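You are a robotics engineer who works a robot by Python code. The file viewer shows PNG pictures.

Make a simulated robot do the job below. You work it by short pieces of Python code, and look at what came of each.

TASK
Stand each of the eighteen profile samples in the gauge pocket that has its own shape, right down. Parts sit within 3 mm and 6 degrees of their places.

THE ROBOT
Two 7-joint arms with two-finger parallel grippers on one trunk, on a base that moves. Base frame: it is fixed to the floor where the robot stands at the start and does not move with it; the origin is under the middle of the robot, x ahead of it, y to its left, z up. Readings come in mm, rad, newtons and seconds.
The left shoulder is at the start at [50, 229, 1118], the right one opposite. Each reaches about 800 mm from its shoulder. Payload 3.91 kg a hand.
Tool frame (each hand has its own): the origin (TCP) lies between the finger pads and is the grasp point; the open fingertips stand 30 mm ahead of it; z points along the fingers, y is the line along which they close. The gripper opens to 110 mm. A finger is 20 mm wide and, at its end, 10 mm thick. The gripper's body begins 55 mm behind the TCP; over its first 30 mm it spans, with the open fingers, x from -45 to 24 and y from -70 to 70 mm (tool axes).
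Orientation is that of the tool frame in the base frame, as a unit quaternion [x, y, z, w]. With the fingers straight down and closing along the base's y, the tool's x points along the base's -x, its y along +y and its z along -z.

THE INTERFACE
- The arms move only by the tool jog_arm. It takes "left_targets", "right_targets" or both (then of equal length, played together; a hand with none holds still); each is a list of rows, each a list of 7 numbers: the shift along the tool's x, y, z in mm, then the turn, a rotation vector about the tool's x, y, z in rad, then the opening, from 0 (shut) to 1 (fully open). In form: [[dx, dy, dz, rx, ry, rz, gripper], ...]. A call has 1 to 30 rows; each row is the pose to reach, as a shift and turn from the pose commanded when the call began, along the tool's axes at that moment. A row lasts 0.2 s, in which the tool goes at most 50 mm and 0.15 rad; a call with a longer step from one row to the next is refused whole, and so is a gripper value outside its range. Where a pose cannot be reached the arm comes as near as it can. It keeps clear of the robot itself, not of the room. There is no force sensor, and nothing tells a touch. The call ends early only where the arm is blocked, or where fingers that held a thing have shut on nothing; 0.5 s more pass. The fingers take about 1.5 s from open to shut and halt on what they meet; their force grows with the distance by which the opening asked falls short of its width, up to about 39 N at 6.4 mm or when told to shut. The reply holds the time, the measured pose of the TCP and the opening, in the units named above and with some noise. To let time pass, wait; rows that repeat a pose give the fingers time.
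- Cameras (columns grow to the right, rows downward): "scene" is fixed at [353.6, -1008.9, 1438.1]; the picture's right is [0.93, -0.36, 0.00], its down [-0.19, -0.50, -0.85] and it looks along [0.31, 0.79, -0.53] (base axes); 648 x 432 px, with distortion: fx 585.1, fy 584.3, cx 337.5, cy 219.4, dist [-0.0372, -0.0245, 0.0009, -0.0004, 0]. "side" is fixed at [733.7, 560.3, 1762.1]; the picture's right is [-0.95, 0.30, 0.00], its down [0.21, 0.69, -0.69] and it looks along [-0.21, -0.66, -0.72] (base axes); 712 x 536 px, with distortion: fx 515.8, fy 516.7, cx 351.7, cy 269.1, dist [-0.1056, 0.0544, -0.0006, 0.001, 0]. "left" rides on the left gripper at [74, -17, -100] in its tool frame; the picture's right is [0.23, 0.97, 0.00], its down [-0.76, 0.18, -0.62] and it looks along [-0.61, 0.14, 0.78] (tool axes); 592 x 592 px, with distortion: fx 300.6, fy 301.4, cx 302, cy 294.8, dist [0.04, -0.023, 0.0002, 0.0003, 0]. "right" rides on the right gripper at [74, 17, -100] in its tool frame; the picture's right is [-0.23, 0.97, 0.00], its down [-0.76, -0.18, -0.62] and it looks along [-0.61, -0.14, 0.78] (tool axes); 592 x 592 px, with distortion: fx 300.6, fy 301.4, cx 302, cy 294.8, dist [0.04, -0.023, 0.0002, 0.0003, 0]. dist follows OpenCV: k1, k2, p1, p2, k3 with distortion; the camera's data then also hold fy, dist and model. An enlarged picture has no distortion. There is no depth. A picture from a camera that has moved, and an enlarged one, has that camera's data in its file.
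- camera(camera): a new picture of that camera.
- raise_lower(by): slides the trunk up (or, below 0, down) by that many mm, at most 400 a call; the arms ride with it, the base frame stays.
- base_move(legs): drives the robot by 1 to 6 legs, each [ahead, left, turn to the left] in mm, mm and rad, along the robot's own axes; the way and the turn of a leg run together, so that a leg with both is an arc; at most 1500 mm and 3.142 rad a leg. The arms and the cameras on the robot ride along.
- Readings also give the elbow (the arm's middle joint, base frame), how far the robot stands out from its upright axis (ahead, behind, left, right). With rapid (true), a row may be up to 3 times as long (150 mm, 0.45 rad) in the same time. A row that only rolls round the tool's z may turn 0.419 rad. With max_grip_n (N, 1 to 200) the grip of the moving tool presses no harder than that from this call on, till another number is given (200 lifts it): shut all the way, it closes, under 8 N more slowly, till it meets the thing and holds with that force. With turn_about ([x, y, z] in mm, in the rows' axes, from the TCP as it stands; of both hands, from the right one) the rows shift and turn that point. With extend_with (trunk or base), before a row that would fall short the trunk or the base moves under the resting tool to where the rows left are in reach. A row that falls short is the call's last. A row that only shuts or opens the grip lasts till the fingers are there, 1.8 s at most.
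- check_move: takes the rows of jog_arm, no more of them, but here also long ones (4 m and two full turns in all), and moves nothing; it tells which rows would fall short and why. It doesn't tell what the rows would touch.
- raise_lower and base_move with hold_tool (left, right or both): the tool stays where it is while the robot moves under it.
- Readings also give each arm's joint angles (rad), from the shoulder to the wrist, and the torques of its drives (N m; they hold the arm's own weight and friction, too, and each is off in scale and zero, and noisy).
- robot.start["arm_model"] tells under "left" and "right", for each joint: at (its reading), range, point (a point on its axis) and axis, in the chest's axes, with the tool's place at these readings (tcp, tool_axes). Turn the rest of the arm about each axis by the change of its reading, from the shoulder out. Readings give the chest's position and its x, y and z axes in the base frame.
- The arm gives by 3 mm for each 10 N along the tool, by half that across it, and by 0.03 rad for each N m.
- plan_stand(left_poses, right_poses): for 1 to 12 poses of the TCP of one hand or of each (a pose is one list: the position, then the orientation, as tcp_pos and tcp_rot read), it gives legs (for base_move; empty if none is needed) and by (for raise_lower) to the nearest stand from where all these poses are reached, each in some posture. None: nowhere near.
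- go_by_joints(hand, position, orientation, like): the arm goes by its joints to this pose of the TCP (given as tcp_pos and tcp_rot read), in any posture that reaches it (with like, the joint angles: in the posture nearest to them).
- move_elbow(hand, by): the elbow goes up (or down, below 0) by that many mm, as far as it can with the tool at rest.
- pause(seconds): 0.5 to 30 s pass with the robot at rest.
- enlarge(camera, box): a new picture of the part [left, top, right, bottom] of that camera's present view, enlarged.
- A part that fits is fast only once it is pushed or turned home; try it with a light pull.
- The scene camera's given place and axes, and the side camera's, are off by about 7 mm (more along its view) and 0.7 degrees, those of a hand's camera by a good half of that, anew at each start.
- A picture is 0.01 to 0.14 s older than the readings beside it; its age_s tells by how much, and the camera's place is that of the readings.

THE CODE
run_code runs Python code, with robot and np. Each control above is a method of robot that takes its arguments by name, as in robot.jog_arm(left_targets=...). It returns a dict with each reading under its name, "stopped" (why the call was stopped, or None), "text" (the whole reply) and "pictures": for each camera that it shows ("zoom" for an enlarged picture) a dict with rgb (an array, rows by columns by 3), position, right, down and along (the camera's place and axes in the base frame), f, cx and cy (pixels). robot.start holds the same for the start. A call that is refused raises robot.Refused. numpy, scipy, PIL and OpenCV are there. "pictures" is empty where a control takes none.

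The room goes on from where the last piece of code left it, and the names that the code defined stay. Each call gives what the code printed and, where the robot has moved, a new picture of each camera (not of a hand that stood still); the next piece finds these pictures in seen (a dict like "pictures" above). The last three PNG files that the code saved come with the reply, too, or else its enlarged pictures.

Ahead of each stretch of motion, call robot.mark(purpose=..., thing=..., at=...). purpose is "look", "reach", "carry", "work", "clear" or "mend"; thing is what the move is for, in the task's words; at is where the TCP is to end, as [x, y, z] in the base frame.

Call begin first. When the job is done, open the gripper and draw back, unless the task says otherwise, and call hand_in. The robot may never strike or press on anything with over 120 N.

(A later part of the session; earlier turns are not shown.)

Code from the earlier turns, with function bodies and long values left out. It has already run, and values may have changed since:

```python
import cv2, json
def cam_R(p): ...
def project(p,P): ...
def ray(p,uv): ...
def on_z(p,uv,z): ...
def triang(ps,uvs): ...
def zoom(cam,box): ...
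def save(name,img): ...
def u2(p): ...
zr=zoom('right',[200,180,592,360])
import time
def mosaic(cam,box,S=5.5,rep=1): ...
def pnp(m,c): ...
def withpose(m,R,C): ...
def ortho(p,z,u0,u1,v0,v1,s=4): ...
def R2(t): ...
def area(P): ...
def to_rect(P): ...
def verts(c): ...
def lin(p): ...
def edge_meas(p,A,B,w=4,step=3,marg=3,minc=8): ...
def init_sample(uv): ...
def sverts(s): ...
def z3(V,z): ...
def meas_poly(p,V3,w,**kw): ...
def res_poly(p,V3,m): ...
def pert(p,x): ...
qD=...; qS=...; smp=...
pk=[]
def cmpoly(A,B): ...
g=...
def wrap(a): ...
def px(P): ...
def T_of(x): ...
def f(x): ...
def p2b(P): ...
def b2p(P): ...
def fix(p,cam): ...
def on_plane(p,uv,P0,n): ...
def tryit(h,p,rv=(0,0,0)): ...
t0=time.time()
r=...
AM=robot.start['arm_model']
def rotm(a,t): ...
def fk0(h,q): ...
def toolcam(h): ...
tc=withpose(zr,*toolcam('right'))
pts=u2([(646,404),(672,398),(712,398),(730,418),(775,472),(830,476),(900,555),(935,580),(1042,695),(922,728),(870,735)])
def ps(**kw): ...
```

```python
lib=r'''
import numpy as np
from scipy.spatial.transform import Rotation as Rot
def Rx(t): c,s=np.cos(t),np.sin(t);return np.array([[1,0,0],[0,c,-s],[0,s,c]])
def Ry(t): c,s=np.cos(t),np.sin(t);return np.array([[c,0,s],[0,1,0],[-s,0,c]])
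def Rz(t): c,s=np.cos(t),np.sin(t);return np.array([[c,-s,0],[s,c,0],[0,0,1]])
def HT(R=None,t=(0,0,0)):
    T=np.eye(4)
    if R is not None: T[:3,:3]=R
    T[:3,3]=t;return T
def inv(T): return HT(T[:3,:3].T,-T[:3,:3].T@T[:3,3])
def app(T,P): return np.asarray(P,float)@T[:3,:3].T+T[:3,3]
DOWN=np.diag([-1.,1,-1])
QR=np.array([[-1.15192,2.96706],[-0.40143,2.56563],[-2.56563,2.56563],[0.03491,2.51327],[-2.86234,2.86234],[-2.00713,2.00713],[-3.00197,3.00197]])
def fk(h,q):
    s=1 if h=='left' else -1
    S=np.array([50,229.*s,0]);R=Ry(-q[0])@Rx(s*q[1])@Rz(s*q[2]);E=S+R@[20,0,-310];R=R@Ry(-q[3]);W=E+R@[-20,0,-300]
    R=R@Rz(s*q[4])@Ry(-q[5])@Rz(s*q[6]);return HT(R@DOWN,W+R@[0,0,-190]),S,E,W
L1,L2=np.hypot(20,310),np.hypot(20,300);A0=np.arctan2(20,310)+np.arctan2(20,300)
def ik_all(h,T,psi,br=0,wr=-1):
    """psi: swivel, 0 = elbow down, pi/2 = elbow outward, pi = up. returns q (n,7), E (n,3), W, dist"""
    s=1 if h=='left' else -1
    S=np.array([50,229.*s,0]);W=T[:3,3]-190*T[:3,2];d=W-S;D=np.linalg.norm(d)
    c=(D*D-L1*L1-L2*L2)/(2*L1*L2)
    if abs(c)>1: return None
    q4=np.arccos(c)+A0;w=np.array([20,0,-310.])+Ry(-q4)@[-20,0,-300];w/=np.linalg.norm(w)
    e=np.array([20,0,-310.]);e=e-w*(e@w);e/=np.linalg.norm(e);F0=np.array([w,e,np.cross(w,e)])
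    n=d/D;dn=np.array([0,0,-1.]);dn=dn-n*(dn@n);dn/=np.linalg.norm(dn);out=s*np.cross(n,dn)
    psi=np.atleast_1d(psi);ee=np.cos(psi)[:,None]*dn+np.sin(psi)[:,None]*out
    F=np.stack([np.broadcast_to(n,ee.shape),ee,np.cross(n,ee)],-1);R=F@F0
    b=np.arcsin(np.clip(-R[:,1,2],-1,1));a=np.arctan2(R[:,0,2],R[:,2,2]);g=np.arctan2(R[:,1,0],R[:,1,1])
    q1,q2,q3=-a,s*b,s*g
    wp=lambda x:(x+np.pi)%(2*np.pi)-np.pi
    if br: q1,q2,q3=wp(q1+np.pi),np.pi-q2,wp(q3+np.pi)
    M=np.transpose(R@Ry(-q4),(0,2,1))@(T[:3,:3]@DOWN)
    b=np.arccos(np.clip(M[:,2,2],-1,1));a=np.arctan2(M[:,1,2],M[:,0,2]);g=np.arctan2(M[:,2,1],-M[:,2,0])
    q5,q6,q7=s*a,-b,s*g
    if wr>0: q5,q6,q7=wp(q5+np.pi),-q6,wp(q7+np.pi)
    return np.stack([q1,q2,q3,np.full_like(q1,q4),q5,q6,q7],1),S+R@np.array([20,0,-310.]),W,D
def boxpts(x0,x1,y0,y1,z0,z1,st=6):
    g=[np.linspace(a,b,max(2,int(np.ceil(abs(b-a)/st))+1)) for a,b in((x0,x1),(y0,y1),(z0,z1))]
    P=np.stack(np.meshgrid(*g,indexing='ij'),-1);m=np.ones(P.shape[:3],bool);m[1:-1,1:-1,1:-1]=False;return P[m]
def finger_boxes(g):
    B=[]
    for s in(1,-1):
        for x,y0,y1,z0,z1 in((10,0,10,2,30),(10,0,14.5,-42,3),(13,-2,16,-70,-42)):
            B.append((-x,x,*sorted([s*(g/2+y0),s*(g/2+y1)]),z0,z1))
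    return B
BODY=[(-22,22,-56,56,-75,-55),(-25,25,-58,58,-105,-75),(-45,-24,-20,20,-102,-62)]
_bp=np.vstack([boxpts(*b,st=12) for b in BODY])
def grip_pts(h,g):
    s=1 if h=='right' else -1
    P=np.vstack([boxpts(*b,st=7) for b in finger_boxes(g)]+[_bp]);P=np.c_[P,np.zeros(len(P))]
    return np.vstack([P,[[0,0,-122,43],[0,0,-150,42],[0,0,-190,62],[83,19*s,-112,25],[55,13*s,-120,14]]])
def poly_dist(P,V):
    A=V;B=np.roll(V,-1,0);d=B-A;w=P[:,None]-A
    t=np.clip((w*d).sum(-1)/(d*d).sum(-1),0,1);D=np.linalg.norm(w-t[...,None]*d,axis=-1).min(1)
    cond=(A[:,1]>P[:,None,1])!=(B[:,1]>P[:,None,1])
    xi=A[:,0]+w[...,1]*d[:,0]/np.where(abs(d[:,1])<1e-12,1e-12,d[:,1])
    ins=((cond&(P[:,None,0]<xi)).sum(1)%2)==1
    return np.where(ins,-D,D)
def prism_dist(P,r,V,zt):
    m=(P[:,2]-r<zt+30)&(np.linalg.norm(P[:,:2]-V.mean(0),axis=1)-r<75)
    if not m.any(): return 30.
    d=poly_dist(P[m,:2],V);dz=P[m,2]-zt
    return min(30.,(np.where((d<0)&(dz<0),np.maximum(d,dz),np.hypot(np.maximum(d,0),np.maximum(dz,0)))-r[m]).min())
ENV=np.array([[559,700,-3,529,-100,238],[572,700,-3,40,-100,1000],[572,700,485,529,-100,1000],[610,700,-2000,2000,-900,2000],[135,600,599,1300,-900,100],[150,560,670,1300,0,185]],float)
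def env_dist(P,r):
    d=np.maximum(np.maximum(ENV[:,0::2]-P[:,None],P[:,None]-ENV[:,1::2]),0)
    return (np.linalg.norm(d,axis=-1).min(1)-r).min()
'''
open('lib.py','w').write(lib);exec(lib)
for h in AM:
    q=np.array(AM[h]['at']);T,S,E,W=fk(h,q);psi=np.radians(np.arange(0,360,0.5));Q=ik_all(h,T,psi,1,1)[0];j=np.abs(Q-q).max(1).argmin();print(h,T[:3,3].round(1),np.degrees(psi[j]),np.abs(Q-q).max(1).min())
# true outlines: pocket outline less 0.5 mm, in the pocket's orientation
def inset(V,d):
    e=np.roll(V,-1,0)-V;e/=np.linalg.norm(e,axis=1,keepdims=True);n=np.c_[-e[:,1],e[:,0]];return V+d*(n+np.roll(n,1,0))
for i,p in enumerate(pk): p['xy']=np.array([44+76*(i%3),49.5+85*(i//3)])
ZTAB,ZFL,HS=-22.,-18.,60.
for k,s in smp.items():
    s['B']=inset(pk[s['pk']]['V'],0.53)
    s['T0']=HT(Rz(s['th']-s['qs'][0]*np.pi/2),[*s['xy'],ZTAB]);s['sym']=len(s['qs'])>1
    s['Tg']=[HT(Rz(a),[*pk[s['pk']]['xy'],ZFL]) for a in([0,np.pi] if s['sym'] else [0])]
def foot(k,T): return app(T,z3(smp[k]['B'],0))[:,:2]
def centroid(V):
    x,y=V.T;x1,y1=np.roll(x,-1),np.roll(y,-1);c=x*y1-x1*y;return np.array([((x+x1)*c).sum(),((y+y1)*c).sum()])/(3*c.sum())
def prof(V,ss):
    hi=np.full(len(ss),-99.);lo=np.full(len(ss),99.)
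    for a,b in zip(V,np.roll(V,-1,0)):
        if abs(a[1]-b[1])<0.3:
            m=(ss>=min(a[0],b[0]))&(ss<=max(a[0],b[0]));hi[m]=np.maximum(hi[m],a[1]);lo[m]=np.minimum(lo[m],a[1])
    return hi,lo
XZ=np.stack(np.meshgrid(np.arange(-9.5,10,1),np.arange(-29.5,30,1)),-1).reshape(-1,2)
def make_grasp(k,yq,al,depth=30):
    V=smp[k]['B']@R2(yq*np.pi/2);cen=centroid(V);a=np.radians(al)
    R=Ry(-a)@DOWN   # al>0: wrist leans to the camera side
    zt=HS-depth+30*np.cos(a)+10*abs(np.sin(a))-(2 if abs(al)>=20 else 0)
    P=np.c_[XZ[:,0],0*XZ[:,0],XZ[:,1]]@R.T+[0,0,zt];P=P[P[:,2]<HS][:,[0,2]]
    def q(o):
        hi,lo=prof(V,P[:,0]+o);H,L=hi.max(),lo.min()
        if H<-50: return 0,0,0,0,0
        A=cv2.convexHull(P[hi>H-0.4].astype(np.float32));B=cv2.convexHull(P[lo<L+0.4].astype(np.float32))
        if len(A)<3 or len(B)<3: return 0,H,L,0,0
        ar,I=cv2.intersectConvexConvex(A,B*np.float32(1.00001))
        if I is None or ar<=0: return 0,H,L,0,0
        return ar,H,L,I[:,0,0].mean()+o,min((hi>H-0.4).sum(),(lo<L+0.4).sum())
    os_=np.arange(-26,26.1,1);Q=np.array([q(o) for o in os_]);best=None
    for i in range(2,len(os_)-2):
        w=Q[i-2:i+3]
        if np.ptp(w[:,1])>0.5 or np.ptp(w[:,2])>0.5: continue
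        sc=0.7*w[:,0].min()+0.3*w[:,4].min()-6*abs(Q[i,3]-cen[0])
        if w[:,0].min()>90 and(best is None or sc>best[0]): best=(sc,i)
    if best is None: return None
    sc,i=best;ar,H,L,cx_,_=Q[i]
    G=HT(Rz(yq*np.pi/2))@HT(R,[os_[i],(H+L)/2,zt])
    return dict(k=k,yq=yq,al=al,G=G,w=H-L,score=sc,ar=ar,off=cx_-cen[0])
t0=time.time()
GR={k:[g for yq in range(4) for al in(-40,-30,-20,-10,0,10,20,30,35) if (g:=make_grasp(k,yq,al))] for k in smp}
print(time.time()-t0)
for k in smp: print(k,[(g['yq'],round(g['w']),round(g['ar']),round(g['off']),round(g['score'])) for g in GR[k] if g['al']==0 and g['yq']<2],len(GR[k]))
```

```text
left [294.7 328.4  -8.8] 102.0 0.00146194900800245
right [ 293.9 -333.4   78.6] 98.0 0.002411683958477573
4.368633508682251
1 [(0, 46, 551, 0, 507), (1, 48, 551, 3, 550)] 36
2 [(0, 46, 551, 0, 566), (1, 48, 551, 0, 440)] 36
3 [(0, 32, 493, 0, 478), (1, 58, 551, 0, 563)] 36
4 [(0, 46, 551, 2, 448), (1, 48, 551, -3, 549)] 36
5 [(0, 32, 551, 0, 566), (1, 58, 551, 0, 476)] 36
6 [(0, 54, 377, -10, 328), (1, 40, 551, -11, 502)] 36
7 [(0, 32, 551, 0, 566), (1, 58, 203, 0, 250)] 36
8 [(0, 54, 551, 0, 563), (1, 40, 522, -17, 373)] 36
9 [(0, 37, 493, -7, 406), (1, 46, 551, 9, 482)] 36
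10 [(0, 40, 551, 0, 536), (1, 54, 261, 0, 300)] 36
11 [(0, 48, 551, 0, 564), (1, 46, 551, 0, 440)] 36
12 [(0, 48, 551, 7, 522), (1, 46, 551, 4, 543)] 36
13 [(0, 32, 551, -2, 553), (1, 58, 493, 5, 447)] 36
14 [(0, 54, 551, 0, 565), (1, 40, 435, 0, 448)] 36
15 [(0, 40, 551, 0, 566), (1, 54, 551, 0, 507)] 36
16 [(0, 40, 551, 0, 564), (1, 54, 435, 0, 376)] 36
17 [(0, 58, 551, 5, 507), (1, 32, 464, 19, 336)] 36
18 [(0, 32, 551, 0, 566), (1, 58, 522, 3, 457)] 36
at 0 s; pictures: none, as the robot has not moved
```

```python
def up(T,dz): T=T.copy();T[2,3]+=dz;return T
F0={k:foot(k,s['T0']) for k,s in smp.items()};FG={k:foot(k,s['Tg'][0]) for k,s in smp.items()}
CAND=[]
t0=time.time()
for k,s in smp.items():
    for g in GR[k]:
        Tp=s['T0']@g['G']
        for h in('left','right'):
            gp=grip_pts(h,g['w']+12);P=app(Tp,gp[:,:3]);r=gp[:,3]
            e0=min(env_dist(P+[0,0,dz],r) for dz in(0,80))
            if e0<8: continue
            b0={j:d for j in smp if j!=k and(d:=prism_dist(P,r,F0[j],38))<10}
            for gi,Tg in enumerate(s['Tg']):
                Tq=Tg@g['G'];gp=grip_pts(h,g['w']+8);P=app(Tq,gp[:,:3]);r=gp[:,3]
                e1=env_dist(P,r)
                if e1<8: continue
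                b1={j:d for j in smp if j!=k and(d:=prism_dist(P,r,FG[j],42))<10}
                CAND.append(dict(g,h=h,gi=gi,Tp=Tp,Tq=Tq,e=min(e0,e1),b0=b0,b1=b1))
print(len(CAND),time.time()-t0)
for k in smp: print(k,sorted({(c['yq'],c['al']) for c in CAND if c['k']==k and c['h']=='right' and abs(c['al'])<=20}))
def torso_d(P):
    q=(P-[5,0,-10])/[168,185,140];d1=(np.linalg.norm(q,axis=-1)-1)*160
    d2=np.linalg.norm(np.maximum(np.abs(P-[0,0,300])-[130,100,160],0),axis=-1)
    d3=np.linalg.norm(np.maximum(np.abs(P-[-20,0,-250])-[90,150,120],0),axis=-1)-30
    return np.minimum(np.minimum(d1,d2),d3)
SPH={h:np.array([[0,0,-122,43],[0,0,-190,58],[83,19*s,-112,25],[0,40,-85,32],[0,-40,-85,32],[0,0,0,30]]) for h,s in(('right',1),('left',-1))}
PSI=np.radians(np.arange(50,171,10))
def reach(h,Tc,wr,br=0):
    r=ik_all(h,Tc,PSI,br,wr)
    if r is None: return None
    Q,E,W,D=r
    if not 250<D<597: return None
    P=app(Tc,SPH[h][:,:3]);d=(np.minimum(torso_d(P),np.linalg.norm(np.c_[P[:,0]-50,abs(P[:,1])-229,P[:,2]],axis=1)-110)-SPH[h][:,3]).min()
    if d<15: return None
    fa=E[:,None]+(W-E)[:,None]*np.linspace(0,1,5)[None,:,None]
    m=np.minimum(Q-QR[:,0],QR[:,1]-Q)[:,[0,1,2,4,5,6]].min(1)
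    ok=(m>0.12)&(torso_d(fa).min(1)>60)&(abs(Q[:,1]-np.pi/2)>0.2)
    return (Q,ok,D) if ok.any() else None
for wr in(1,-1):
  for p in[(500,-229,-200),(300,0,-200),(350,-450,-200)]:
    print(wr,p,ik_all('right',HT(DOWN,p),np.radians([70,100,130]),0,wr)[0].round(2).tolist())
```

```text
1172 3.8393828868865967
1 [(0, 0), (0, 10), (0, 20), (1, -20), (1, -10), (1, 0), (1, 10), (1, 20), (2, -20), (3, -20), (3, -10), (3, 0), (3, 10)]
2 [(0, -20), (0, -10), (0, 0), (0, 10), (0, 20), (1, -20), (1, -10), (1, 0), (1, 10), (1, 20), (2, -20), (2, -10), (2, 0), (2, 10), (2, 20), (3, -20), (3, -10), (3, 0), (3, 10), (3, 20)]
3 [(0, -20), (0, -10), (0, 0), (0, 10), (0, 20), (1, -20), (1, -10), (1, 0), (1, 10), (1, 20), (2, -20), (2, -10), (2, 0), (2, 10), (2, 20), (3, -20), (3, -10), (3, 0), (3, 10), (3, 20)]
4 [(2, 10), (2, 20)]
5 [(0, -20), (0, -10), (0, 0), (0, 10), (0, 20), (1, -20), (1, -10), (1, 0), (1, 10), (1, 20), (2, -20), (2, -10), (2, 0), (2, 10), (3, -20), (3, -10), (3, 0), (3, 10), (3, 20)]
6 [(0, -20), (0, -10), (0, 0), (0, 10), (0, 20), (1, -20), (1, -10), (1, 0), (1, 10), (1, 20), (2, -20), (2, -10), (2, 0), (2, 10), (2, 20), (3, -20), (3, -10), (3, 0), (3, 10), (3, 20)]
7 [(0, 0), (0, 10), (0, 20), (1, -20), (1, -10), (1, 0), (1, 10), (1, 20), (2, -20), (3, -20), (3, -10), (3, 0), (3, 10), (3, 20)]
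8 [(0, -20), (0, -10), (0, 0), (0, 10), (0, 20), (1, -20), (1, -10), (1, 0), (1, 10), (1, 20), (2, -20), (2, -10), (2, 0), (2, 10), (2, 20), (3, -20), (3, -10), (3, 0), (3, 10), (3, 20)]
9 [(0, -10), (0, 0), (0, 10), (0, 20), (1, -20), (1, -10), (1, 0), (1, 10), (1, 20), (2, -20), (2, -10), (2, 0), (3, -20), (3, -10), (3, 0), (3, 10), (3, 20)]
10 []
11 [(0, -20), (0, -10), (0, 0), (0, 10), (0, 20), (1, -20), (1, -10), (1, 0), (1, 10), (1, 20), (2, -20), (2, -10), (2, 0), (2, 10), (2, 20), (3, -20), (3, -10), (3, 0), (3, 10), (3, 20)]
12 [(0, -20), (0, -10), (0, 0), (0, 10), (0, 20), (1, -20), (1, -10), (1, 0), (1, 10), (1, 20), (2, -20), (2, -10), (2, 0), (2, 10), (2, 20), (3, -20), (3, -10), (3, 0), (3, 10), (3, 20)]
13 [(0, -20), (1, -20), (1, -10), (1, 0), (2, 10), (2, 20), (3, 0), (3, 10), (3, 20)]
14 [(0, -20), (0, -10), (2, 10), (2, 20), (3, 10), (3, 20)]
15 [(0, -20), (0, -10), (0, 0), (0, 10), (1, -20), (1, -10), (1, 0), (1, 10), (1, 20), (2, -20), (2, -10), (2, 0), (2, 10), (2, 20), (3, -20), (3, -10), (3, 0), (3, 10)]
16 [(0, -20), (0, -10), (0, 0), (0, 10), (0, 20), (1, -20), (1, -10), (1, 0), (1, 10), (1, 20), (2, -20), (2, -10), (2, 0), (2, 10), (2, 20), (3, -20), (3, -10), (3, 0), (3, 10), (3, 20)]
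17 [(0, -20), (0, -10), (0, 0), (0, 10), (1, -20), (1, -10), (1, 0), (1, 10), (1, 20), (2, -20), (2, -10), (2, 0), (2, 10), (2, 20), (3, -20), (3, -10), (3, 0), (3, 10), (3, 20)]
18 [(0, 0), (0, 10), (0, 20), (1, -20), (1, -10), (1, 0), (2, -20), (3, 0), (3, 10)]
1 (500, -229, -200) [[1.21, 0.73, -1.09, 1.62, -1.83, 1.81, -2.35], [1.72, 0.78, -1.82, 1.62, -1.47, 1.43, -2.32], [2.13, 0.58, -2.45, 1.62, -1.07, 1.06, -2.44]]
1 (300, 0, -200) [[1.25, 0.25, -1.33, 2.1, -1.77, 1.86, -1.36], [1.71, 0.27, -1.72, 2.1, -1.51, 1.4, -1.33], [2.14, 0.12, -2.09, 2.1, -1.22, 0.95, -1.43]]
1 (350, -450, -200) [[0.0, 1.27, 0.18, 1.96, -1.79, 1.85, -2.81], [-3.05, 1.44, 2.92, 1.96, -1.5, 1.41, -2.78], [2.94, 1.02, 2.9, 1.96, -1.17, 0.98, -2.89]]
-1 (500, -229, -200) [[1.21, 0.73, -1.09, 1.62, 1.31, -1.81, 0.79], [1.72, 0.78, -1.82, 1.62, 1.67, -1.43, 0.82], [2.13, 0.58, -2.45, 1.62, 2.07, -1.06, 0.7]]
-1 (300, 0, -200) [[1.25, 0.25, -1.33, 2.1, 1.37, -1.86, 1.78], [1.71, 0.27, -1.72, 2.1, 1.63, -1.4, 1.81], [2.14, 0.12, -2.09, 2.1, 1.92, -0.95, 1.71]]
-1 (350, -450, -200) [[0.0, 1.27, 0.18, 1.96, 1.35, -1.85, 0.33], [-3.05, 1.44, 2.92, 1.96, 1.64, -1.41, 0.36], [2.94, 1.02, 2.9, 1.96, 1.97, -0.98, 0.26]]
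at 0 s; pictures: none, as the robot has not moved
```

```python
def chestT(u,v,hd,dz=0): return HT(Rz(np.radians(hd)),[u,v,1118-872+dz])
def feas(c,Ci,wr):
    a=reach(c['h'],Ci@c['Tp'],wr)
    if a is None: return None
    b=reach(c['h'],Ci@c['Tq'],wr)
    if b is None: return None
    if reach(c['h'],Ci@up(c['Tp'],75),wr) is None or reach(c['h'],Ci@up(c['Tq'],70),wr) is None: return None
    return a,b
def gcost(c): return abs(c['al'])*0.03+max(0,520-c['score'])/150+sum(max(0,5-d)*0.1 for d in list(c['b0'].values())+list(c['b1'].values()))+max(0,15-c['e'])*0.05
for c in CAND: c['cost']=gcost(c)
CAND.sort(key=lambda c:c['cost'])
BYK={(k,h):[c for c in CAND if c['k']==k and c['h']==h] for k in smp for h in('left','right')}
def cover(st,h,wr):
    Ci=inv(chestT(*st));out={}
    for k in smp:
        for c in BYK[k,h]:
            if feas(c,Ci,wr): out[k]=c;break
    return out
t0=time.time()
for st in[(-170,262,0),(-200,262,0),(-230,262,0),(-260,262,0)]:
    for wr in(1,-1):
        a=cover(st,'right',wr);b=cover(st,'left',wr);print(st,wr,sorted(a),sorted(b),'missing',sorted(set(smp)-set(a)-set(b)))
print(time.time()-t0)
RES={}
for u in(-290,-260):
  for hd in(30,45,60,75):
    for v in(100,150,200,250,300,350,400):
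        for wr in(1,-1): RES[(u,v,hd),'right',wr]=cover((u,v,hd),'right',wr)
print(time.time()-t0)
for key,a in sorted(RES.items(),key=lambda x:-len(x[1]))[:15]: print(key,len(a),sorted(set(smp)-set(a)))
```

```text
(-170, 262, 0) 1 [2, 3, 4, 5, 6, 7, 8, 11, 16, 17] [3, 6, 7, 8, 11, 13, 14, 15, 16, 17, 18] missing [1, 9, 10, 12]
(-170, 262, 0) -1 [2, 3, 4, 5, 6, 7, 8, 11, 16, 17] [3, 6, 7, 8, 11, 13, 14, 15, 16, 17, 18] missing [1, 9, 10, 12]
(-200, 262, 0) 1 [2, 3, 4, 5, 6, 7, 8, 11, 16, 17] [3, 6, 8, 11, 13, 14, 15, 16, 17, 18] missing [1, 9, 10, 12]
(-200, 262, 0) -1 [2, 3, 4, 5, 6, 7, 8, 11, 16, 17] [3, 6, 8, 11, 13, 14, 15, 16, 17, 18] missing [1, 9, 10, 12]
(-230, 262, 0) 1 [2, 3, 4, 5, 6, 7, 8, 11, 16, 17] [3, 6, 8, 11, 12, 13, 14, 15, 16, 17, 18] missing [1, 9, 10]
(-230, 262, 0) -1 [2, 3, 4, 5, 6, 7, 8, 11, 16, 17] [3, 6, 8, 11, 12, 13, 14, 15, 16, 17, 18] missing [1, 9, 10]
(-260, 262, 0) 1 [2, 3, 5, 6, 7, 8, 11] [3, 6, 8, 11, 12, 15, 16, 17, 18] missing [1, 4, 9, 10, 13, 14]
(-260, 262, 0) -1 [2, 3, 5, 6, 7, 8, 11] [3, 6, 8, 11, 12, 15, 16, 17, 18] missing [1, 4, 9, 10, 13, 14]
0.45142483711242676
15.640533924102783
((-290, 250, 30), 'right', 1) 14 [9, 10, 14, 18]
((-290, 250, 30), 'right', -1) 14 [9, 10, 14, 18]
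((-290, 100, 45), 'right', 1) 14 [9, 10, 14, 18]
((-290, 100, 45), 'right', -1) 14 [9, 10, 14, 18]
((-290, 150, 45), 'right', 1) 14 [9, 10, 14, 18]
((-290, 150, 45), 'right', -1) 14 [9, 10, 14, 18]
((-260, 200, 30), 'right', 1) 14 [9, 10, 14, 18]
((-260, 200, 30), 'right', -1) 14 [9, 10, 14, 18]
((-260, 250, 30), 'right', 1) 14 [9, 10, 14, 18]
((-260, 250, 30), 'right', -1) 14 [9, 10, 14, 18]
((-260, 100, 45), 'right', 1) 14 [9, 10, 14, 18]
((-260, 100, 45), 'right', -1) 14 [9, 10, 14, 18]
((-260, 150, 45), 'right', 1) 14 [9, 10, 14, 18]
((-260, 150, 45), 'right', -1) 14 [9, 10, 14, 18]
((-290, 200, 30), 'right', 1) 13 [9, 10, 13, 14, 18]
at 0 s; pictures: none, as the robot has not moved
```

```python
print(on_z(qS,[(1551,250),(1660,378),(1900,660),(2150,952),(2220,1035)],-22).round(1))
print(on_z(qD,[(205,175),(165,370),(105,660),(40,965)],-22).round(1))
def build(k,emin,mo):
    out=[];s=smp[k]
    for g in GR[k]:
        Tp=s['T0']@g['G']
        for h in('left','right'):
            gp=grip_pts(h,g['w']+mo);P=app(Tp,gp[:,:3]);r=gp[:,3]
            e0=min(env_dist(P+[0,0,dz],r) for dz in(0,80))
            if e0<emin: continue
            b0={j:d for j in smp if j!=k and(d:=prism_dist(P,r,F0[j],38))<10}
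            for gi,Tg in enumerate(s['Tg']):
                Tq=Tg@g['G'];gp=grip_pts(h,g['w']+8);P=app(Tq,gp[:,:3]);r=gp[:,3]
                e1=env_dist(P,r)
                if e1<emin: continue
                b1={j:d for j in smp if j!=k and(d:=prism_dist(P,r,FG[j],42))<10}
                c=dict(g,h=h,gi=gi,Tp=Tp,Tq=Tq,e=min(e0,e1),b0=b0,b1=b1);c['cost']=gcost(c);out.append(c)
    return sorted(out,key=lambda c:c['cost'])
GR[10]=[g for yq in range(4) for al in(-40,-35,-30,-25,-20,20,25,30,35) if (g:=make_grasp(10,yq,al,26))]
cc=build(10,3,10)
for c in cc: 
    if c['h']=='right': print(c['yq'],c['al'],c['gi'],round(c['e'],1),round(c['ar']),c['b0'],c['b1'])
for h in('left','right'): BYK[10,h]=[c for c in cc if c['h']==h]
RES={};t0=time.time()
for u in(-290,):
  for hd in(15,25,35,45,55,65,75):
    for v in range(130,640,40):
        RES[(u,v,hd),'right',1]=cover((u,v,hd),'right',1)
        RES[(u,v,-hd),'left',1]=cover((u,v,-hd),'left',1)
print(time.time()-t0)
for k in(1,9,10,13,14,18): print(k,[(key[0][1:],key[1][0]) for key,a in RES.items() if k in a][:60])
```

```text
[[558.6 491.  -22. ]
 [559.1 391.8 -22. ]
 [559.8 213.5 -22. ]
 [560.8  71.  -22. ]
 [560.7  36.4 -22. ]]
[[562.1 -14.3 -22. ]
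 [561.  122.5 -22. ]
 [559.9 294.6 -22. ]
 [559.6 444.4 -22. ]]
1 20 0 5.2 240 {} {1: np.float64(6.739798634395432), 12: np.float64(7.456663461201131)}
1 25 0 5.1 239 {} {1: np.float64(6.7914897530547265), 12: np.float64(7.456663461201131)}
1 30 0 4.3 234 {} {1: np.float64(6.774380123465579), 12: np.float64(7.456663461201131)}
3 -30 0 4.3 235 {} {1: np.float64(6.774380123465579), 12: np.float64(7.456663461201131)}
3 -30 1 4.3 235 {} {1: np.float64(6.4569636909129144), 12: np.float64(7.456663461201131)}
1 35 0 3.6 230 {} {1: np.float64(6.6937932017814825), 12: np.float64(7.456663461201131)}
3 -35 0 3.6 230 {} {1: np.float64(6.6937932017814825), 12: np.float64(7.456663461201131)}
3 -35 1 3.6 230 {} {1: np.float64(6.4569636909129144), 12: np.float64(7.456663461201131)}
3 -40 0 3.0 225 {} {1: np.float64(6.645883311476493), 12: np.float64(7.456663461201131)}
3 -40 1 3.0 225 {} {1: np.float64(6.4569636909129144), 12: np.float64(7.456663461201131)}
16.902239084243774
1 [((210, 15), 'r'), ((250, 15), 'r'), ((290, 15), 'r'), ((330, 15), 'r'), ((370, 15), 'r'), ((410, 15), 'r'), ((450, 15), 'r'), ((490, 15), 'r'), ((130, -25), 'l'), ((170, 25), 'r'), ((210, 25), 'r'), ((250, 25), 'r'), ((290, 25), 'r'), ((330, 25), 'r'), ((370, 25), 'r'), ((410, 25), 'r'), ((450, 25), 'r'), ((490, 25), 'r'), ((130, 35), 'r'), ((130, -35), 'l'), ((170, 35), 'r'), ((170, -35), 'l'), ((210, 35), 'r'), ((250, 35), 'r'), ((290, 35), 'r'), ((330, 35), 'r'), ((370, 35), 'r'), ((410, 35), 'r'), ((450, 35), 'r'), ((490, 35), 'r'), ((130, 45), 'r'), ((130, -45), 'l'), ((170, 45), 'r'), ((170, -45), 'l'), ((210, 45), 'r'), ((250, 45), 'r'), ((290, 45), 'r'), ((330, 45), 'r'), ((370, 45), 'r'), ((410, 45), 'r'), ((450, 45), 'r'), ((130, 55), 'r'), ((130, -55), 'l'), ((170, 55), 'r'), ((170, -55), 'l'), ((210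, 55), 'r'), ((250, 55), 'r'), ((290, 55), 'r'), ((330, 55), 'r'), ((370, 55), 'r'), ((130, 65), 'r'), ((130, -65), 'l'), ((170, 65), 'r'), ((170, -65), 'l'), ((210, 65), 'r'), ((210, -65), 'l'), ((250, 65), 'r'), ((290, 65), 'r'), ((130, 75), 'r'), ((170, 75), 'r')]
9 [((130, -15), 'l'), ((170, -15), 'l'), ((210, -15), 'l'), ((250, 15), 'r'), ((250, -15), 'l'), ((290, 15), 'r'), ((290, -15), 'l'), ((330, 15), 'r'), ((370, 15), 'r'), ((410, 15), 'r'), ((450, 15), 'r'), ((490, 15), 'r'), ((530, 15), 'r'), ((570, 15), 'r'), ((610, 15), 'r'), ((130, -25), 'l'), ((170, -25), 'l'), ((210, -25), 'l'), ((250, -25), 'l'), ((290, 25), 'r'), ((290, -25), 'l'), ((330, 25), 'r'), ((330, -25), 'l'), ((370, 25), 'r'), ((490, 25), 'r'), ((530, 25), 'r'), ((570, 25), 'r'), ((610, 25), 'r'), ((130, -35), 'l'), ((170, -35), 'l'), ((210, -35), 'l'), ((250, -35), 'l'), ((290, -35), 'l'), ((330, -35), 'l'), ((370, -35), 'l'), ((410, -35), 'l'), ((450, 35), 'r'), ((490, 35), 'r'), ((530, 35), 'r'), ((570, 35), 'r'), ((130, -45), 'l'), ((170, -45), 'l'), ((210, -45), 'l'), ((250, -45), 'l'), ((290, -45), 'l'), ((330, -45), 'l'), ((370, -45), 'l'), ((410, -45), 'l'), ((450, 45), 'r'), ((450, -45), 'l'), ((490, 45), 'r'), ((490, -45), 'l'), ((530, 45), 'r'), ((210, -55), 'l'), ((250, -55), 'l'), ((290, -55), 'l'), ((330, -55), 'l'), ((370, -55), 'l'), ((410, -55), 'l'), ((450, -55), 'l')]
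10 [((130, -15), 'l'), ((170, -15), 'l'), ((410, 15), 'r'), ((450, 15), 'r'), ((490, 15), 'r'), ((530, 15), 'r'), ((570, 15), 'r'), ((130, -25), 'l'), ((170, -25), 'l'), ((210, -25), 'l'), ((250, 25), 'r'), ((250, -25), 'l'), ((290, 25), 'r'), ((290, -25), 'l'), ((330, 25), 'r'), ((370, 25), 'r'), ((410, 25), 'r'), ((450, 25), 'r'), ((490, 25), 'r'), ((530, 25), 'r'), ((570, 25), 'r'), ((610, 25), 'r'), ((170, 35), 'r'), ((170, -35), 'l'), ((210, 35), 'r'), ((210, -35), 'l'), ((250, 35), 'r'), ((250, -35), 'l'), ((290, 35), 'r'), ((290, -35), 'l'), ((330, 35), 'r'), ((330, -35), 'l'), ((370, 35), 'r'), ((370, -35), 'l'), ((410, 35), 'r'), ((450, 35), 'r'), ((610, 35), 'r'), ((130, 45), 'r'), ((170, 45), 'r'), ((210, 45), 'r'), ((250, 45), 'r'), ((290, 45), 'r'), ((290, -45), 'l'), ((330, 45), 'r'), ((330, -45), 'l'), ((370, 45), 'r'), ((410, 45), 'r'), ((410, -45), 'l'), ((450, 45), 'r'), ((450, -45), 'l'), ((490, 45), 'r'), ((490, -45), 'l'), ((530, 45), 'r'), ((610, 45), 'r'), ((130, 55), 'r'), ((170, 55), 'r'), ((210, 55), 'r'), ((250, 55), 'r'), ((290, 55), 'r'), ((330, 55), 'r')]
13 [((130, -15), 'l'), ((170, -15), 'l'), ((210, -15), 'l'), ((250, -15), 'l'), ((290, -15), 'l'), ((330, -15), 'l'), ((370, 15), 'r'), ((370, -15), 'l'), ((410, 15), 'r'), ((450, 15), 'r'), ((490, 15), 'r'), ((530, 15), 'r'), ((170, -25), 'l'), ((210, -25), 'l'), ((250, -25), 'l'), ((290, 25), 'r'), ((290, -25), 'l'), ((330, 25), 'r'), ((330, -25), 'l'), ((370, 25), 'r'), ((370, -25), 'l'), ((410, 25), 'r'), ((410, -25), 'l'), ((450, 25), 'r'), ((450, -25), 'l'), ((210, 35), 'r'), ((250, 35), 'r'), ((250, -35), 'l'), ((290, 35), 'r'), ((290, -35), 'l'), ((330, 35), 'r'), ((330, -35), 'l'), ((370, 35), 'r'), ((370, -35), 'l'), ((410, 35), 'r'), ((410, -35), 'l'), ((450, -35), 'l'), ((490, -35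), 'l'), ((530, -35), 'l'), ((130, 45), 'r'), ((170, 45), 'r'), ((210, 45), 'r'), ((250, 45), 'r'), ((250, -45), 'l'), ((290, 45), 'r'), ((290, -45), 'l'), ((330, 45), 'r'), ((330, -45), 'l'), ((370, -45), 'l'), ((410, -45), 'l'), ((450, -45), 'l'), ((490, -45), 'l'), ((530, -45), 'l'), ((570, -45), 'l'), ((610, -45), 'l'), ((130, 55), 'r'), ((170, 55), 'r'), ((210, 55), 'r'), ((250, 55), 'r'), ((290, 55), 'r')]
14 [((130, -15), 'l'), ((170, -15), 'l'), ((210, -15), 'l'), ((250, -15), 'l'), ((130, -25), 'l'), ((170, -25), 'l'), ((210, -25), 'l'), ((250, -25), 'l'), ((290, -25), 'l'), ((330, -25), 'l'), ((370, -25), 'l'), ((570, 25), 'r'), ((610, 25), 'r'), ((130, -35), 'l'), ((170, -35), 'l'), ((210, -35), 'l'), ((250, -35), 'l'), ((290, -35), 'l'), ((330, -35), 'l'), ((370, -35), 'l'), ((410, -35), 'l'), ((450, -35), 'l'), ((490, -35), 'l'), ((130, -45), 'l'), ((170, -45), 'l'), ((210, -45), 'l'), ((250, -45), 'l'), ((290, -45), 'l'), ((330, -45), 'l'), ((370, -45), 'l'), ((410, -45), 'l'), ((450, -45), 'l'), ((490, -45), 'l'), ((530, -45), 'l'), ((130, -55), 'l'), ((170, -55), 'l'), ((210, -55), 'l'), ((250, -55), 'l'), ((290, -55), 'l'), ((330, -55), 'l'), ((370, -55), 'l'), ((410, -55), 'l'), ((450, -55), 'l'), ((490, -55), 'l'), ((530, -55), 'l'), ((570, -55), 'l'), ((610, -55), 'l'), ((210, -65), 'l'), ((250, -65), 'l'), ((290, -65), 'l'), ((330, -65), 'l'), ((370, -65), 'l'), ((410, -65), 'l'), ((450, -65), 'l'), ((490, -65), 'l'), ((530, -65), 'l'), ((570, -65), 'l'), ((610, -65), 'l'), ((290, -75), 'l'), ((330, -75), 'l')]
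18 [((130, -15), 'l'), ((170, -15), 'l'), ((210, -15), 'l'), ((250, -15), 'l'), ((290, -15), 'l'), ((330, -15), 'l'), ((370, -15), 'l'), ((490, 15), 'r'), ((530, 15), 'r'), ((570, 15), 'r'), ((610, 15), 'r'), ((130, -25), 'l'), ((170, -25), 'l'), ((210, -25), 'l'), ((250, -25), 'l'), ((290, -25), 'l'), ((330, -25), 'l'), ((370, -25), 'l'), ((410, -25), 'l'), ((450, 25), 'r'), ((450, -25), 'l'), ((490, 25), 'r'), ((530, 25), 'r'), ((570, 25), 'r'), ((610, 25), 'r'), ((130, -35), 'l'), ((170, -35), 'l'), ((210, -35), 'l'), ((250, -35), 'l'), ((290, -35), 'l'), ((330, -35), 'l'), ((370, -35), 'l'), ((410, 35), 'r'), ((410, -35), 'l'), ((450, 35), 'r'), ((450, -35), 'l'), ((490, 35), 'r'), ((490, -35), 'l'), ((530, 35), 'r'), ((570, 35), 'r'), ((610, 35), 'r'), ((170, -45), 'l'), ((210, -45), 'l'), ((250, -45), 'l'), ((290, -45), 'l'), ((330, -45), 'l'), ((370, -45), 'l'), ((410, -45), 'l'), ((450, 45), 'r'), ((450, -45), 'l'), ((490, 45), 'r'), ((490, -45), 'l'), ((530, 45), 'r'), ((530, -45), 'l'), ((570, 45), 'r'), ((570, -45), 'l'), ((610, 45), 'r'), ((250, -55), 'l'), ((290, -55), 'l'), ((330, -55), 'l')]
at 0 s; pictures: none, as the robot has not moved
```

```python
ENV[0,0]=560
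def seg_d(P,A,B):
    d=B-A;t=np.clip((P-A)@d/(d@d),0,1);return np.linalg.norm(P-A-t[...,None]*d,axis=-1)
def ray_boxes(O,C,boxes,grow=0):
    # segments O[i]->C against axis-aligned boxes
    B=np.array(boxes,float);lo=B[:,0::2]-grow;hi=B[:,1::2]+grow;d=C-O;d=np.where(abs(d)<1e-9,1e-9,d)
    t1=(lo[None]-O[:,None])/d[:,None];t2=(hi[None]-O[:,None])/d[:,None]
    tn=np.minimum(t1,t2).max(-1);tf=np.maximum(t1,t2).min(-1)
    return ((tn<tf)&(tf>0)&(tn<1)).any(1)
def vis_frac(c,C):
    T=up(c['Tq'],21);Ts=up(smp[c['k']]['Tg'][c['gi']],21)
    O=np.vstack([app(Ts,z3(smp[c['k']]['B'],z)) for z in(20,40,60)])
    Q,E,W,D=ik_all(c['h'],inv(C)@T,np.radians([100]),0,1);E=app(C,E[0]);W=app(C,W);S=app(C,[50,229*(1 if c['h']=='left' else -1),0]);out=[]
    for cam in(qS,qD):
        Cc=cam['position'];b=ray_boxes(app(inv(T),O),app(inv(T),Cc),BODY+[(-42,42,-42,42,-240,-105),(65,100,-35,35,-130,-92)])
        L=O[:,None]+(Cc-O)[:,None]*np.linspace(0.05,0.7,60)[None,:,None]
        b|=((seg_d(L,E,W)<52)|(seg_d(L,S,E)<55)|(np.linalg.norm(L-S,axis=-1)<110)|(torso_d(app(inv(C),L))<1)).any(1)
        out.append(1-b.mean())
    return out
def full_cost(c,C,wr):
    Ci=inv(C);r=feas(c,Ci,wr)
    if r is None: return None
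    cost=c['cost'];qq=[]
    for Q,ok,D in r:
        cost+=max(0,D-570)*0.03+max(0,290-D)*0.02+(1-ok[2:9].mean())*1.5+max(0,abs(Q[5,6])-2.5)*3+max(0,Q[5,1]-1.2)*3;qq.append(Q[5])
    # continuity of joint 7 the short way
    dy=wrap(Rot.from_matrix(c['Tq'][:3,:3]@c['Tp'][:3,:3].T).as_rotvec()[2]);q7=[]
    for t in np.linspace(0,1,7):
        T=HT(Rz(dy*t)@c['Tp'][:3,:3],c['Tp'][:3,3]*(1-t)+c['Tq'][:3,3]*t+[0,0,75]);a=reach(c['h'],Ci@T,wr)
        if a is None: return None
        q7.append(a[0][5,6]);cost+=(1-a[1][2:9].mean())*0.2
    if abs(np.diff(q7)).max()>2: return None
    v=vis_frac(c,C);cost+=(1-max(v))*1.5+(1-min(v))*0.4+abs(dy)*0.1
    return cost,qq,v,(r[0][2],r[1][2])
def best_for(st,h,wr):
    C=chestT(*st);out={}
    for k in smp:
        b=99
        for c in BYK[k,h]:
            if c['cost']>b: break
            r=full_cost(c,C,wr)
            if r and r[0]<b: b=r[0]
        out[k]=min(b,10)
    return np.array(list(out.values()))
t0=time.time();RB={};LB={}
for hd in(25,35,45):
    for v in(210,260,310,360):
        for wr in(1,-1):
            RB[(-285,v,hd),wr]=best_for((-285,v,hd),'right',wr);LB[(-285,v,-hd),wr]=best_for((-285,v,-hd),'left',wr)
print(time.time()-t0)
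rr=sorted([((np.minimum(a,b)**1.5).sum(),ka,kb) for ka,a in RB.items() for kb,b in LB.items()])
for x in rr[:10]+[x for x in rr if x[1][1]==1 and x[2][1]==1][:6]: print(round(x[0],1),x[1],x[2],np.minimum(RB[x[1]],LB[x[2]]).round(1),''.join('R' if a<b else 'L' for a,b in zip(RB[x[1]],LB[x[2]])))
```

```text
28.636868715286255
47.4 ((-285, 360, 25), -1) ((-285, 260, -25), -1) [1.7 1.9 2.3 2.6 2.3 1.2 2.3 1.1 2.7 4.3 1.2 0.4 2.  1.9 1.1 1.3 0.6 1.5] RLLRLLLLLRLRLLLLRL
47.5 ((-285, 360, 25), 1) ((-285, 260, -25), -1) [1.6 1.9 2.3 2.6 2.3 1.2 2.3 1.1 2.7 4.3 1.2 0.6 2.  1.9 1.1 1.3 0.6 1.5] RLLRLLLLLRLRLLLLRL
47.9 ((-285, 360, 25), -1) ((-285, 260, -25), 1) [1.7 1.9 2.3 2.6 2.3 1.2 2.3 1.1 2.7 4.3 1.2 0.4 2.1 1.9 1.1 1.3 0.6 1.6] RLLRLLLLLRLRLLLLRL
48.0 ((-285, 360, 25), 1) ((-285, 260, -25), 1) [1.6 1.9 2.3 2.6 2.3 1.2 2.3 1.1 2.7 4.3 1.2 0.6 2.1 1.9 1.1 1.3 0.6 1.6] RLLRLLLLLRLRLLLLRL
48.2 ((-285, 260, 35), -1) ((-285, 260, -25), -1) [1.7 1.9 2.3 2.9 2.3 1.2 2.3 1.1 2.7 4.  1.2 0.8 2.  1.9 1.1 1.3 1.  1.5] RLLRLLLLLRLRLLLLRL
48.7 ((-285, 310, 35), -1) ((-285, 260, -25), -1) [2.1 1.9 2.3 3.  2.3 1.2 2.3 1.1 2.7 4.  1.2 0.7 2.  1.9 1.1 1.3 0.7 1.5] RLLRLLLLLRLRLLLLRL
48.7 ((-285, 260, 35), -1) ((-285, 260, -25), 1) [1.7 1.9 2.3 2.9 2.3 1.2 2.3 1.1 2.7 4.  1.2 0.8 2.1 1.9 1.1 1.3 1.  1.6] RLLRLLLLLRLRLLLLRL
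48.7 ((-285, 310, 25), 1) ((-285, 260, -25), -1) [1.6 1.9 2.3 2.5 2.3 1.2 2.3 1.1 2.7 4.4 1.2 1.3 2.  1.9 1.1 1.3 0.8 1.5] RLLRLLLLLRLRLLLLRL
48.9 ((-285, 310, 25), -1) ((-285, 260, -25), -1) [1.6 1.9 2.3 2.6 2.3 1.2 2.3 1.1 2.7 4.5 1.2 1.1 2.  1.9 1.1 1.3 0.8 1.5] RLLRLLLLLRLRLLLLRL
49.2 ((-285, 310, 35), -1) ((-285, 260, -25), 1) [2.1 1.9 2.3 3.  2.3 1.2 2.3 1.1 2.7 4.  1.2 0.7 2.1 1.9 1.1 1.3 0.7 1.6] RLLRLLLLLRLRLLLLRL
48.0 ((-285, 360, 25), 1) ((-285, 260, -25), 1) [1.6 1.9 2.3 2.6 2.3 1.2 2.3 1.1 2.7 4.3 1.2 0.6 2.1 1.9 1.1 1.3 0.6 1.6] RLLRLLLLLRLRLLLLRL
49.2 ((-285, 310, 25), 1) ((-285, 260, -25), 1) [1.6 1.9 2.3 2.5 2.3 1.2 2.3 1.1 2.7 4.4 1.2 1.3 2.1 1.9 1.1 1.3 0.8 1.6] RLLRLLLLLRLRLLLLRL
50.0 ((-285, 360, 25), 1) ((-285, 310, -25), 1) [1.6 2.  2.5 2.6 2.9 1.  3.  0.7 2.8 4.3 1.1 0.6 2.  1.9 1.  1.  0.6 1.5] RLLRLLLLLRLRLLLLRL
50.3 ((-285, 260, 35), 1) ((-285, 260, -25), 1) [1.9 1.9 2.3 3.1 2.3 1.2 2.3 1.1 2.7 4.  1.2 1.1 2.1 1.9 1.1 1.3 1.  1.6] RLLRLLLLLRLRLLLLRL
51.2 ((-285, 310, 25), 1) ((-285, 310, -25), 1) [1.6 2.  2.5 2.5 2.9 1.  3.  0.7 2.8 4.4 1.1 1.3 2.  1.9 1.  1.  0.8 1.5] RLLRLLLLLRLRLLLLRL
51.3 ((-285, 360, 25), 1) ((-285, 360, -35), 1) [1.6 2.  3.1 2.6 2.4 1.2 2.8 1.1 2.7 4.3 1.2 0.6 2.4 1.8 1.2 1.3 0.6 1.3] RLLRLLLLLRLRLLLLRL
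at 0 s; pictures: none, as the robot has not moved
```

```python
def yaw_of(T): return np.degrees(np.arctan2(T[1,0],T[0,0]))
def options(k,h,C,wr=1,n=4):
    o=[(r,c) for c in BYK[k,h] if (r:=full_cost(c,C,wr))];o.sort(key=lambda x:x[0][0]);return o[:n]
def show(r,c): print('  ',c['k'],c['h'][0],(c['yq'],c['al'],c['gi']),'cost %.1f w %.0f sc %.0f e %.0f'%(r[0],c['w'],c['score'],c['e']),'cam %.0f>%.0f'%(yaw_of(c['Tp']),yaw_of(c['Tq'])),'q7 %.1f %.1f'%(r[1][0][6],r[1][1][6]),'q2 %.1f %.1f'%(r[1][0][1],r[1][1][1]),'D %.0f %.0f'%r[3],'vis',np.round(r[2],1),{j:round(d) for j,d in c['b0'].items()},{j:round(d) for j,d in c['b1'].items()})
stR,stL=(-280,290,30),(-280,290,-30)
for k in smp:
    for h,st in(('right',stR),('left',stL)):
        for r,c in options(k,h,chestT(*st),1,2): show(r,c)
```

```text
1 r (2, -20, 0) cost 2.1 w 46 sc 482 e 21 cam 2>-0 q7 0.4 1.9 q2 1.2 0.4 D 539 436 vis [0.9 0.7] {} {}
   1 r (0, 20, 0) cost 2.9 w 46 sc 479 e 65 cam -178>180 q7 -2.8 -1.3 q2 1.2 0.4 D 539 436 vis [0.9 0.7] {} {}
   2 r (3, -30, 0) cost 6.2 w 48 sc 441 e 158 cam -21>90 q7 1.4 -1.2 q2 1.5 1.2 D 403 360 vis [0.4 1. ] {5: 9} {}
   2 r (3, -20, 0) cost 6.4 w 48 sc 385 e 144 cam -21>90 q7 1.2 -1.0 q2 1.4 1.2 D 426 348 vis [0.7 1. ] {5: 10} {}
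   2 l (3, -30, 1) cost 1.9 w 48 sc 441 e 148 cam -21>-90 q7 1.0 0.0 q2 0.2 0.5 D 558 452 vis [1. 0.] {5: 9} {}
   2 l (3, -40, 1) cost 2.0 w 48 sc 482 e 156 cam -21>-90 q7 1.2 0.1 q2 0.3 0.6 D 534 435 vis [1. 0.] {5: 10} {}
   3 r (0, 35, 0) cost 3.6 w 32 sc 491 e 152 cam -172>180 q7 -2.2 -1.1 q2 1.2 0.6 D 312 340 vis [0.8 0.9] {} {}
   3 r (0, 20, 0) cost 3.7 w 32 sc 454 e 152 cam -172>180 q7 -2.4 -1.3 q2 1.4 0.6 D 355 370 vis [0.9 0.7] {} {}
   3 l (0, 0, 0) cost 2.5 w 32 sc 478 e 152 cam -172>180 q7 -1.9 -1.8 q2 0.0 1.3 D 593 327 vis [1.  0.2] {} {}
   3 l (2, 0, 0) cost 2.5 w 32 sc 478 e 152 cam 8>-0 q7 1.3 1.3 q2 0.0 1.3 D 593 327 vis [1.  0.2] {} {}
   4 r (0, -30, 0) cost 2.8 w 46 sc 432 e 18 cam 17>180 q7 0.3 -1.7 q2 1.2 0.7 D 530 440 vis [0.4 0.9] {} {}
   4 r (0, -40, 0) cost 3.2 w 46 sc 480 e 29 cam 17>180 q7 0.5 -1.8 q2 1.3 0.6 D 505 466 vis [0.2 1. ] {1: 10} {}
   5 l (0, 30, 1) cost 2.1 w 32 sc 593 e 128 cam -170>-0 q7 -1.7 1.7 q2 0.2 0.5 D 568 425 vis [1.  0.1] {} {}
   5 l (0, 20, 1) cost 2.1 w 32 sc 577 e 133 cam -170>-0 q7 -1.9 1.8 q2 0.2 0.5 D 586 406 vis [1. 0.] {} {}
   6 r (2, 0, 0) cost 3.3 w 54 sc 328 e 172 cam 162>-0 q7 -2.0 1.6 q2 1.2 0.9 D 448 359 vis [0.5 0.9] {} {}
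   6 r (2, -10, 0) cost 3.4 w 54 sc 316 e 139 cam 162>-0 q7 -2.1 1.7 q2 1.2 0.9 D 481 329 vis [0.5 0.9] {} {}
   6 l (1, 0, 0) cost 1.2 w 40 sc 502 e 179 cam 72>-90 q7 2.4 -0.0 q2 0.5 1.0 D 536 363 vis [1. 0.] {} {}
   6 l (1, -10, 0) cost 1.9 w 40 sc 469 e 184 cam 72>-90 q7 2.5 -0.1 q2 0.4 1.1 D 548 347 vis [1. 0.] {} {}
   7 r (3, 20, 0) cost 8.0 w 58 sc 250 e 35 cam 99>90 q7 -1.2 0.0 q2 0.6 1.3 D 594 259 vis [0.6 0.1] {} {5: -1, 18: -1}
   7 l (0, 35, 0) cost 2.2 w 32 sc 513 e 67 cam -171>180 q7 -1.8 -0.9 q2 0.4 0.3 D 569 356 vis [1. 0.] {} {}
   7 l (0, 30, 0) cost 2.2 w 32 sc 515 e 69 cam -171>180 q7 -1.9 -0.9 q2 0.3 0.3 D 578 360 vis [1. 0.] {} {}
   8 r (0, 0, 0) cost 1.5 w 54 sc 563 e 197 cam 94>180 q7 -0.5 -1.3 q2 1.0 0.9 D 444 308 vis [0.7 0.8] {} {}
   8 r (0, -10, 0) cost 1.8 w 54 sc 543 e 195 cam 94>180 q7 -0.6 -1.5 q2 1.1 0.9 D 437 337 vis [0.7 0.9] {} {}
   8 l (2, 0, 0) cost 1.4 w 54 sc 563 e 197 cam -86>-0 q7 -0.3 1.7 q2 0.8 1.0 D 472 292 vis [1. 0.] {} {}
   8 l (2, 10, 0) cost 1.8 w 54 sc 543 e 195 cam -86>-0 q7 -0.3 1.6 q2 0.7 1.0 D 491 322 vis [1. 0.] {} {}
   9 l (2, 0, 0) cost 2.0 w 37 sc 406 e 20 cam -31>-0 q7 0.1 2.0 q2 0.5 0.1 D 592 439 vis [1. 0.] {} {}
   9 l (2, -10, 0) cost 2.3 w 48 sc 345 e 25 cam -31>-0 q7 0.2 2.1 q2 0.6 0.1 D 576 439 vis [0.9 0. ] {} {}
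   10 r (3, -30, 0) cost 4.1 w 54 sc 257 e 4 cam -17>90 q7 1.1 0.4 q2 0.6 0.7 D 576 353 vis [0. 1.] {} {1: 7, 12: 7}
   10 r (3, -35, 0) cost 4.2 w 54 sc 250 e 4 cam -17>90 q7 1.2 0.4 q2 0.7 0.7 D 565 344 vis [0. 1.] {} {1: 7, 12: 7}
   10 l (3, -35, 1) cost 6.3 w 54 sc 250 e 4 cam -17>-90 q7 0.6 -1.1 q2 0.6 1.0 D 568 278 vis [1. 0.] {} {1: 6, 12: 7}
   10 l (3, -40, 1) cost 6.3 w 54 sc 252 e 3 cam -17>-90 q7 0.7 -1.2 q2 0.7 1.0 D 555 287 vis [1. 0.] {} {1: 6, 12: 7}
   11 r (0, 0, 0) cost 1.8 w 48 sc 564 e 153 cam 34>180 q7 0.6 -1.7 q2 0.7 1.2 D 483 333 vis [0.2 0.8] {} {}
   11 r (0, -10, 0) cost 2.4 w 48 sc 541 e 173 cam 34>180 q7 0.8 -1.9 q2 0.8 1.2 D 447 367 vis [0.2 0.8] {} {}
   11 l (2, 0, 0) cost 1.5 w 48 sc 564 e 190 cam -146>-0 q7 -1.4 1.6 q2 1.1 0.8 D 440 400 vis [1. 0.] {} {}
   11 l (2, -10, 0) cost 1.5 w 48 sc 543 e 166 cam -146>-0 q7 -1.6 1.7 q2 1.1 0.7 D 463 373 vis [1. 0.] {} {}
   12 r (3, 0, 0) cost 0.9 w 46 sc 543 e 71 cam 115>90 q7 -1.1 0.5 q2 0.5 0.3 D 568 401 vis [0.7 0.2] {} {10: 7}
   12 r (3, -20, 0) cost 1.1 w 46 sc 529 e 74 cam 115>90 q7 -1.3 0.6 q2 0.6 0.5 D 573 342 vis [0.2 1. ] {} {10: 7}
   13 r (2, 30, 0) cost 2.7 w 32 sc 552 e 41 cam 165>-0 q7 -1.9 1.6 q2 0.5 0.9 D 575 322 vis [0.6 0.7] {} {}
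   13 r (2, 35, 0) cost 2.8 w 32 sc 548 e 39 cam 165>-0 q7 -1.8 1.6 q2 0.5 0.9 D 565 334 vis [0.4 0.7] {} {}
   13 l (0, -30, 0) cost 2.4 w 32 sc 559 e 24 cam -15>180 q7 0.6 -1.6 q2 0.9 1.0 D 531 304 vis [1. 0.] {} {}
   13 l (0, -40, 0) cost 2.7 w 32 sc 567 e 35 cam -15>180 q7 0.9 -1.7 q2 1.0 1.0 D 507 330 vis [1.  0.1] {} {}
   14 l (1, -20, 0) cost 1.8 w 40 sc 453 e 25 cam 38>-90 q7 1.3 0.3 q2 0.8 0.4 D 566 417 vis [1. 0.] {} {}
   14 l (0, -30, 0) cost 1.9 w 54 sc 592 e 16 cam -52>180 q7 -0.6 -1.8 q2 1.1 0.2 D 561 540 vis [1. 0.] {} {}
   15 r (1, 30, 1) cost 3.5 w 54 sc 461 e 87 cam -162>90 q7 -2.1 0.6 q2 0.4 0.8 D 542 266 vis [1.  0.4] {} {16: 3}
   15 r (1, 35, 1) cost 3.5 w 54 sc 461 e 90 cam -162>90 q7 -2.0 0.6 q2 0.5 0.7 D 527 280 vis [1.  0.2] {} {16: 3}
   15 l (2, 0, 0) cost 1.2 w 40 sc 566 e 79 cam -72>-0 q7 -0.7 2.1 q2 1.1 0.6 D 535 295 vis [1. 0.] {} {}
   15 l (0, 0, 1) cost 1.2 w 40 sc 566 e 55 cam 108>-0 q7 2.5 2.1 q2 1.1 0.6 D 535 295 vis [1. 0.] {} {}
   16 r (0, 0, 0) cost 2.1 w 40 sc 564 e 98 cam 177>180 q7 -2.0 -1.5 q2 0.4 1.2 D 559 264 vis [0.1 0.9] {17: 10} {}
   16 r (2, 0, 0) cost 2.1 w 40 sc 564 e 98 cam -3>-0 q7 1.2 1.6 q2 0.4 1.2 D 559 264 vis [0.1 0.9] {17: 10} {}
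   16 l (0, 0, 0) cost 1.5 w 40 sc 564 e 98 cam 177>180 q7 -2.3 -1.3 q2 1.2 0.7 D 454 345 vis [1. 0.] {17: 10} {}
   16 l (2, 0, 0) cost 1.5 w 40 sc 564 e 98 cam -3>-0 q7 0.8 1.8 q2 1.2 0.7 D 454 345 vis [1. 0.] {17: 10} {}
   17 r (0, 0, 0) cost 0.7 w 58 sc 507 e 27 cam 91>180 q7 -0.4 -1.0 q2 0.2 0.5 D 560 322 vis [0.9 0.6] {} {}
   17 r (0, -10, 0) cost 1.3 w 58 sc 489 e 50 cam 91>180 q7 -0.3 -1.2 q2 0.4 0.6 D 538 342 vis [0.7 0.6] {} {}
   17 l (2, 20, 0) cost 5.8 w 58 sc 501 e 83 cam -89>-0 q7 -0.5 1.5 q2 1.3 1.3 D 413 253 vis [1. 0.] {} {}
   18 l (0, 20, 0) cost 1.6 w 32 sc 526 e 36 cam -175>180 q7 -2.5 -1.3 q2 1.1 0.5 D 543 413 vis [1. 0.] {14: 5} {}
   18 l (2, -20, 0) cost 1.7 w 32 sc 527 e 13 cam 5>-0 q7 0.6 1.9 q2 1.1 0.5 D 542 413 vis [1. 0.] {14: 5} {}
at 0 s; pictures: none, as the robot has not moved
```

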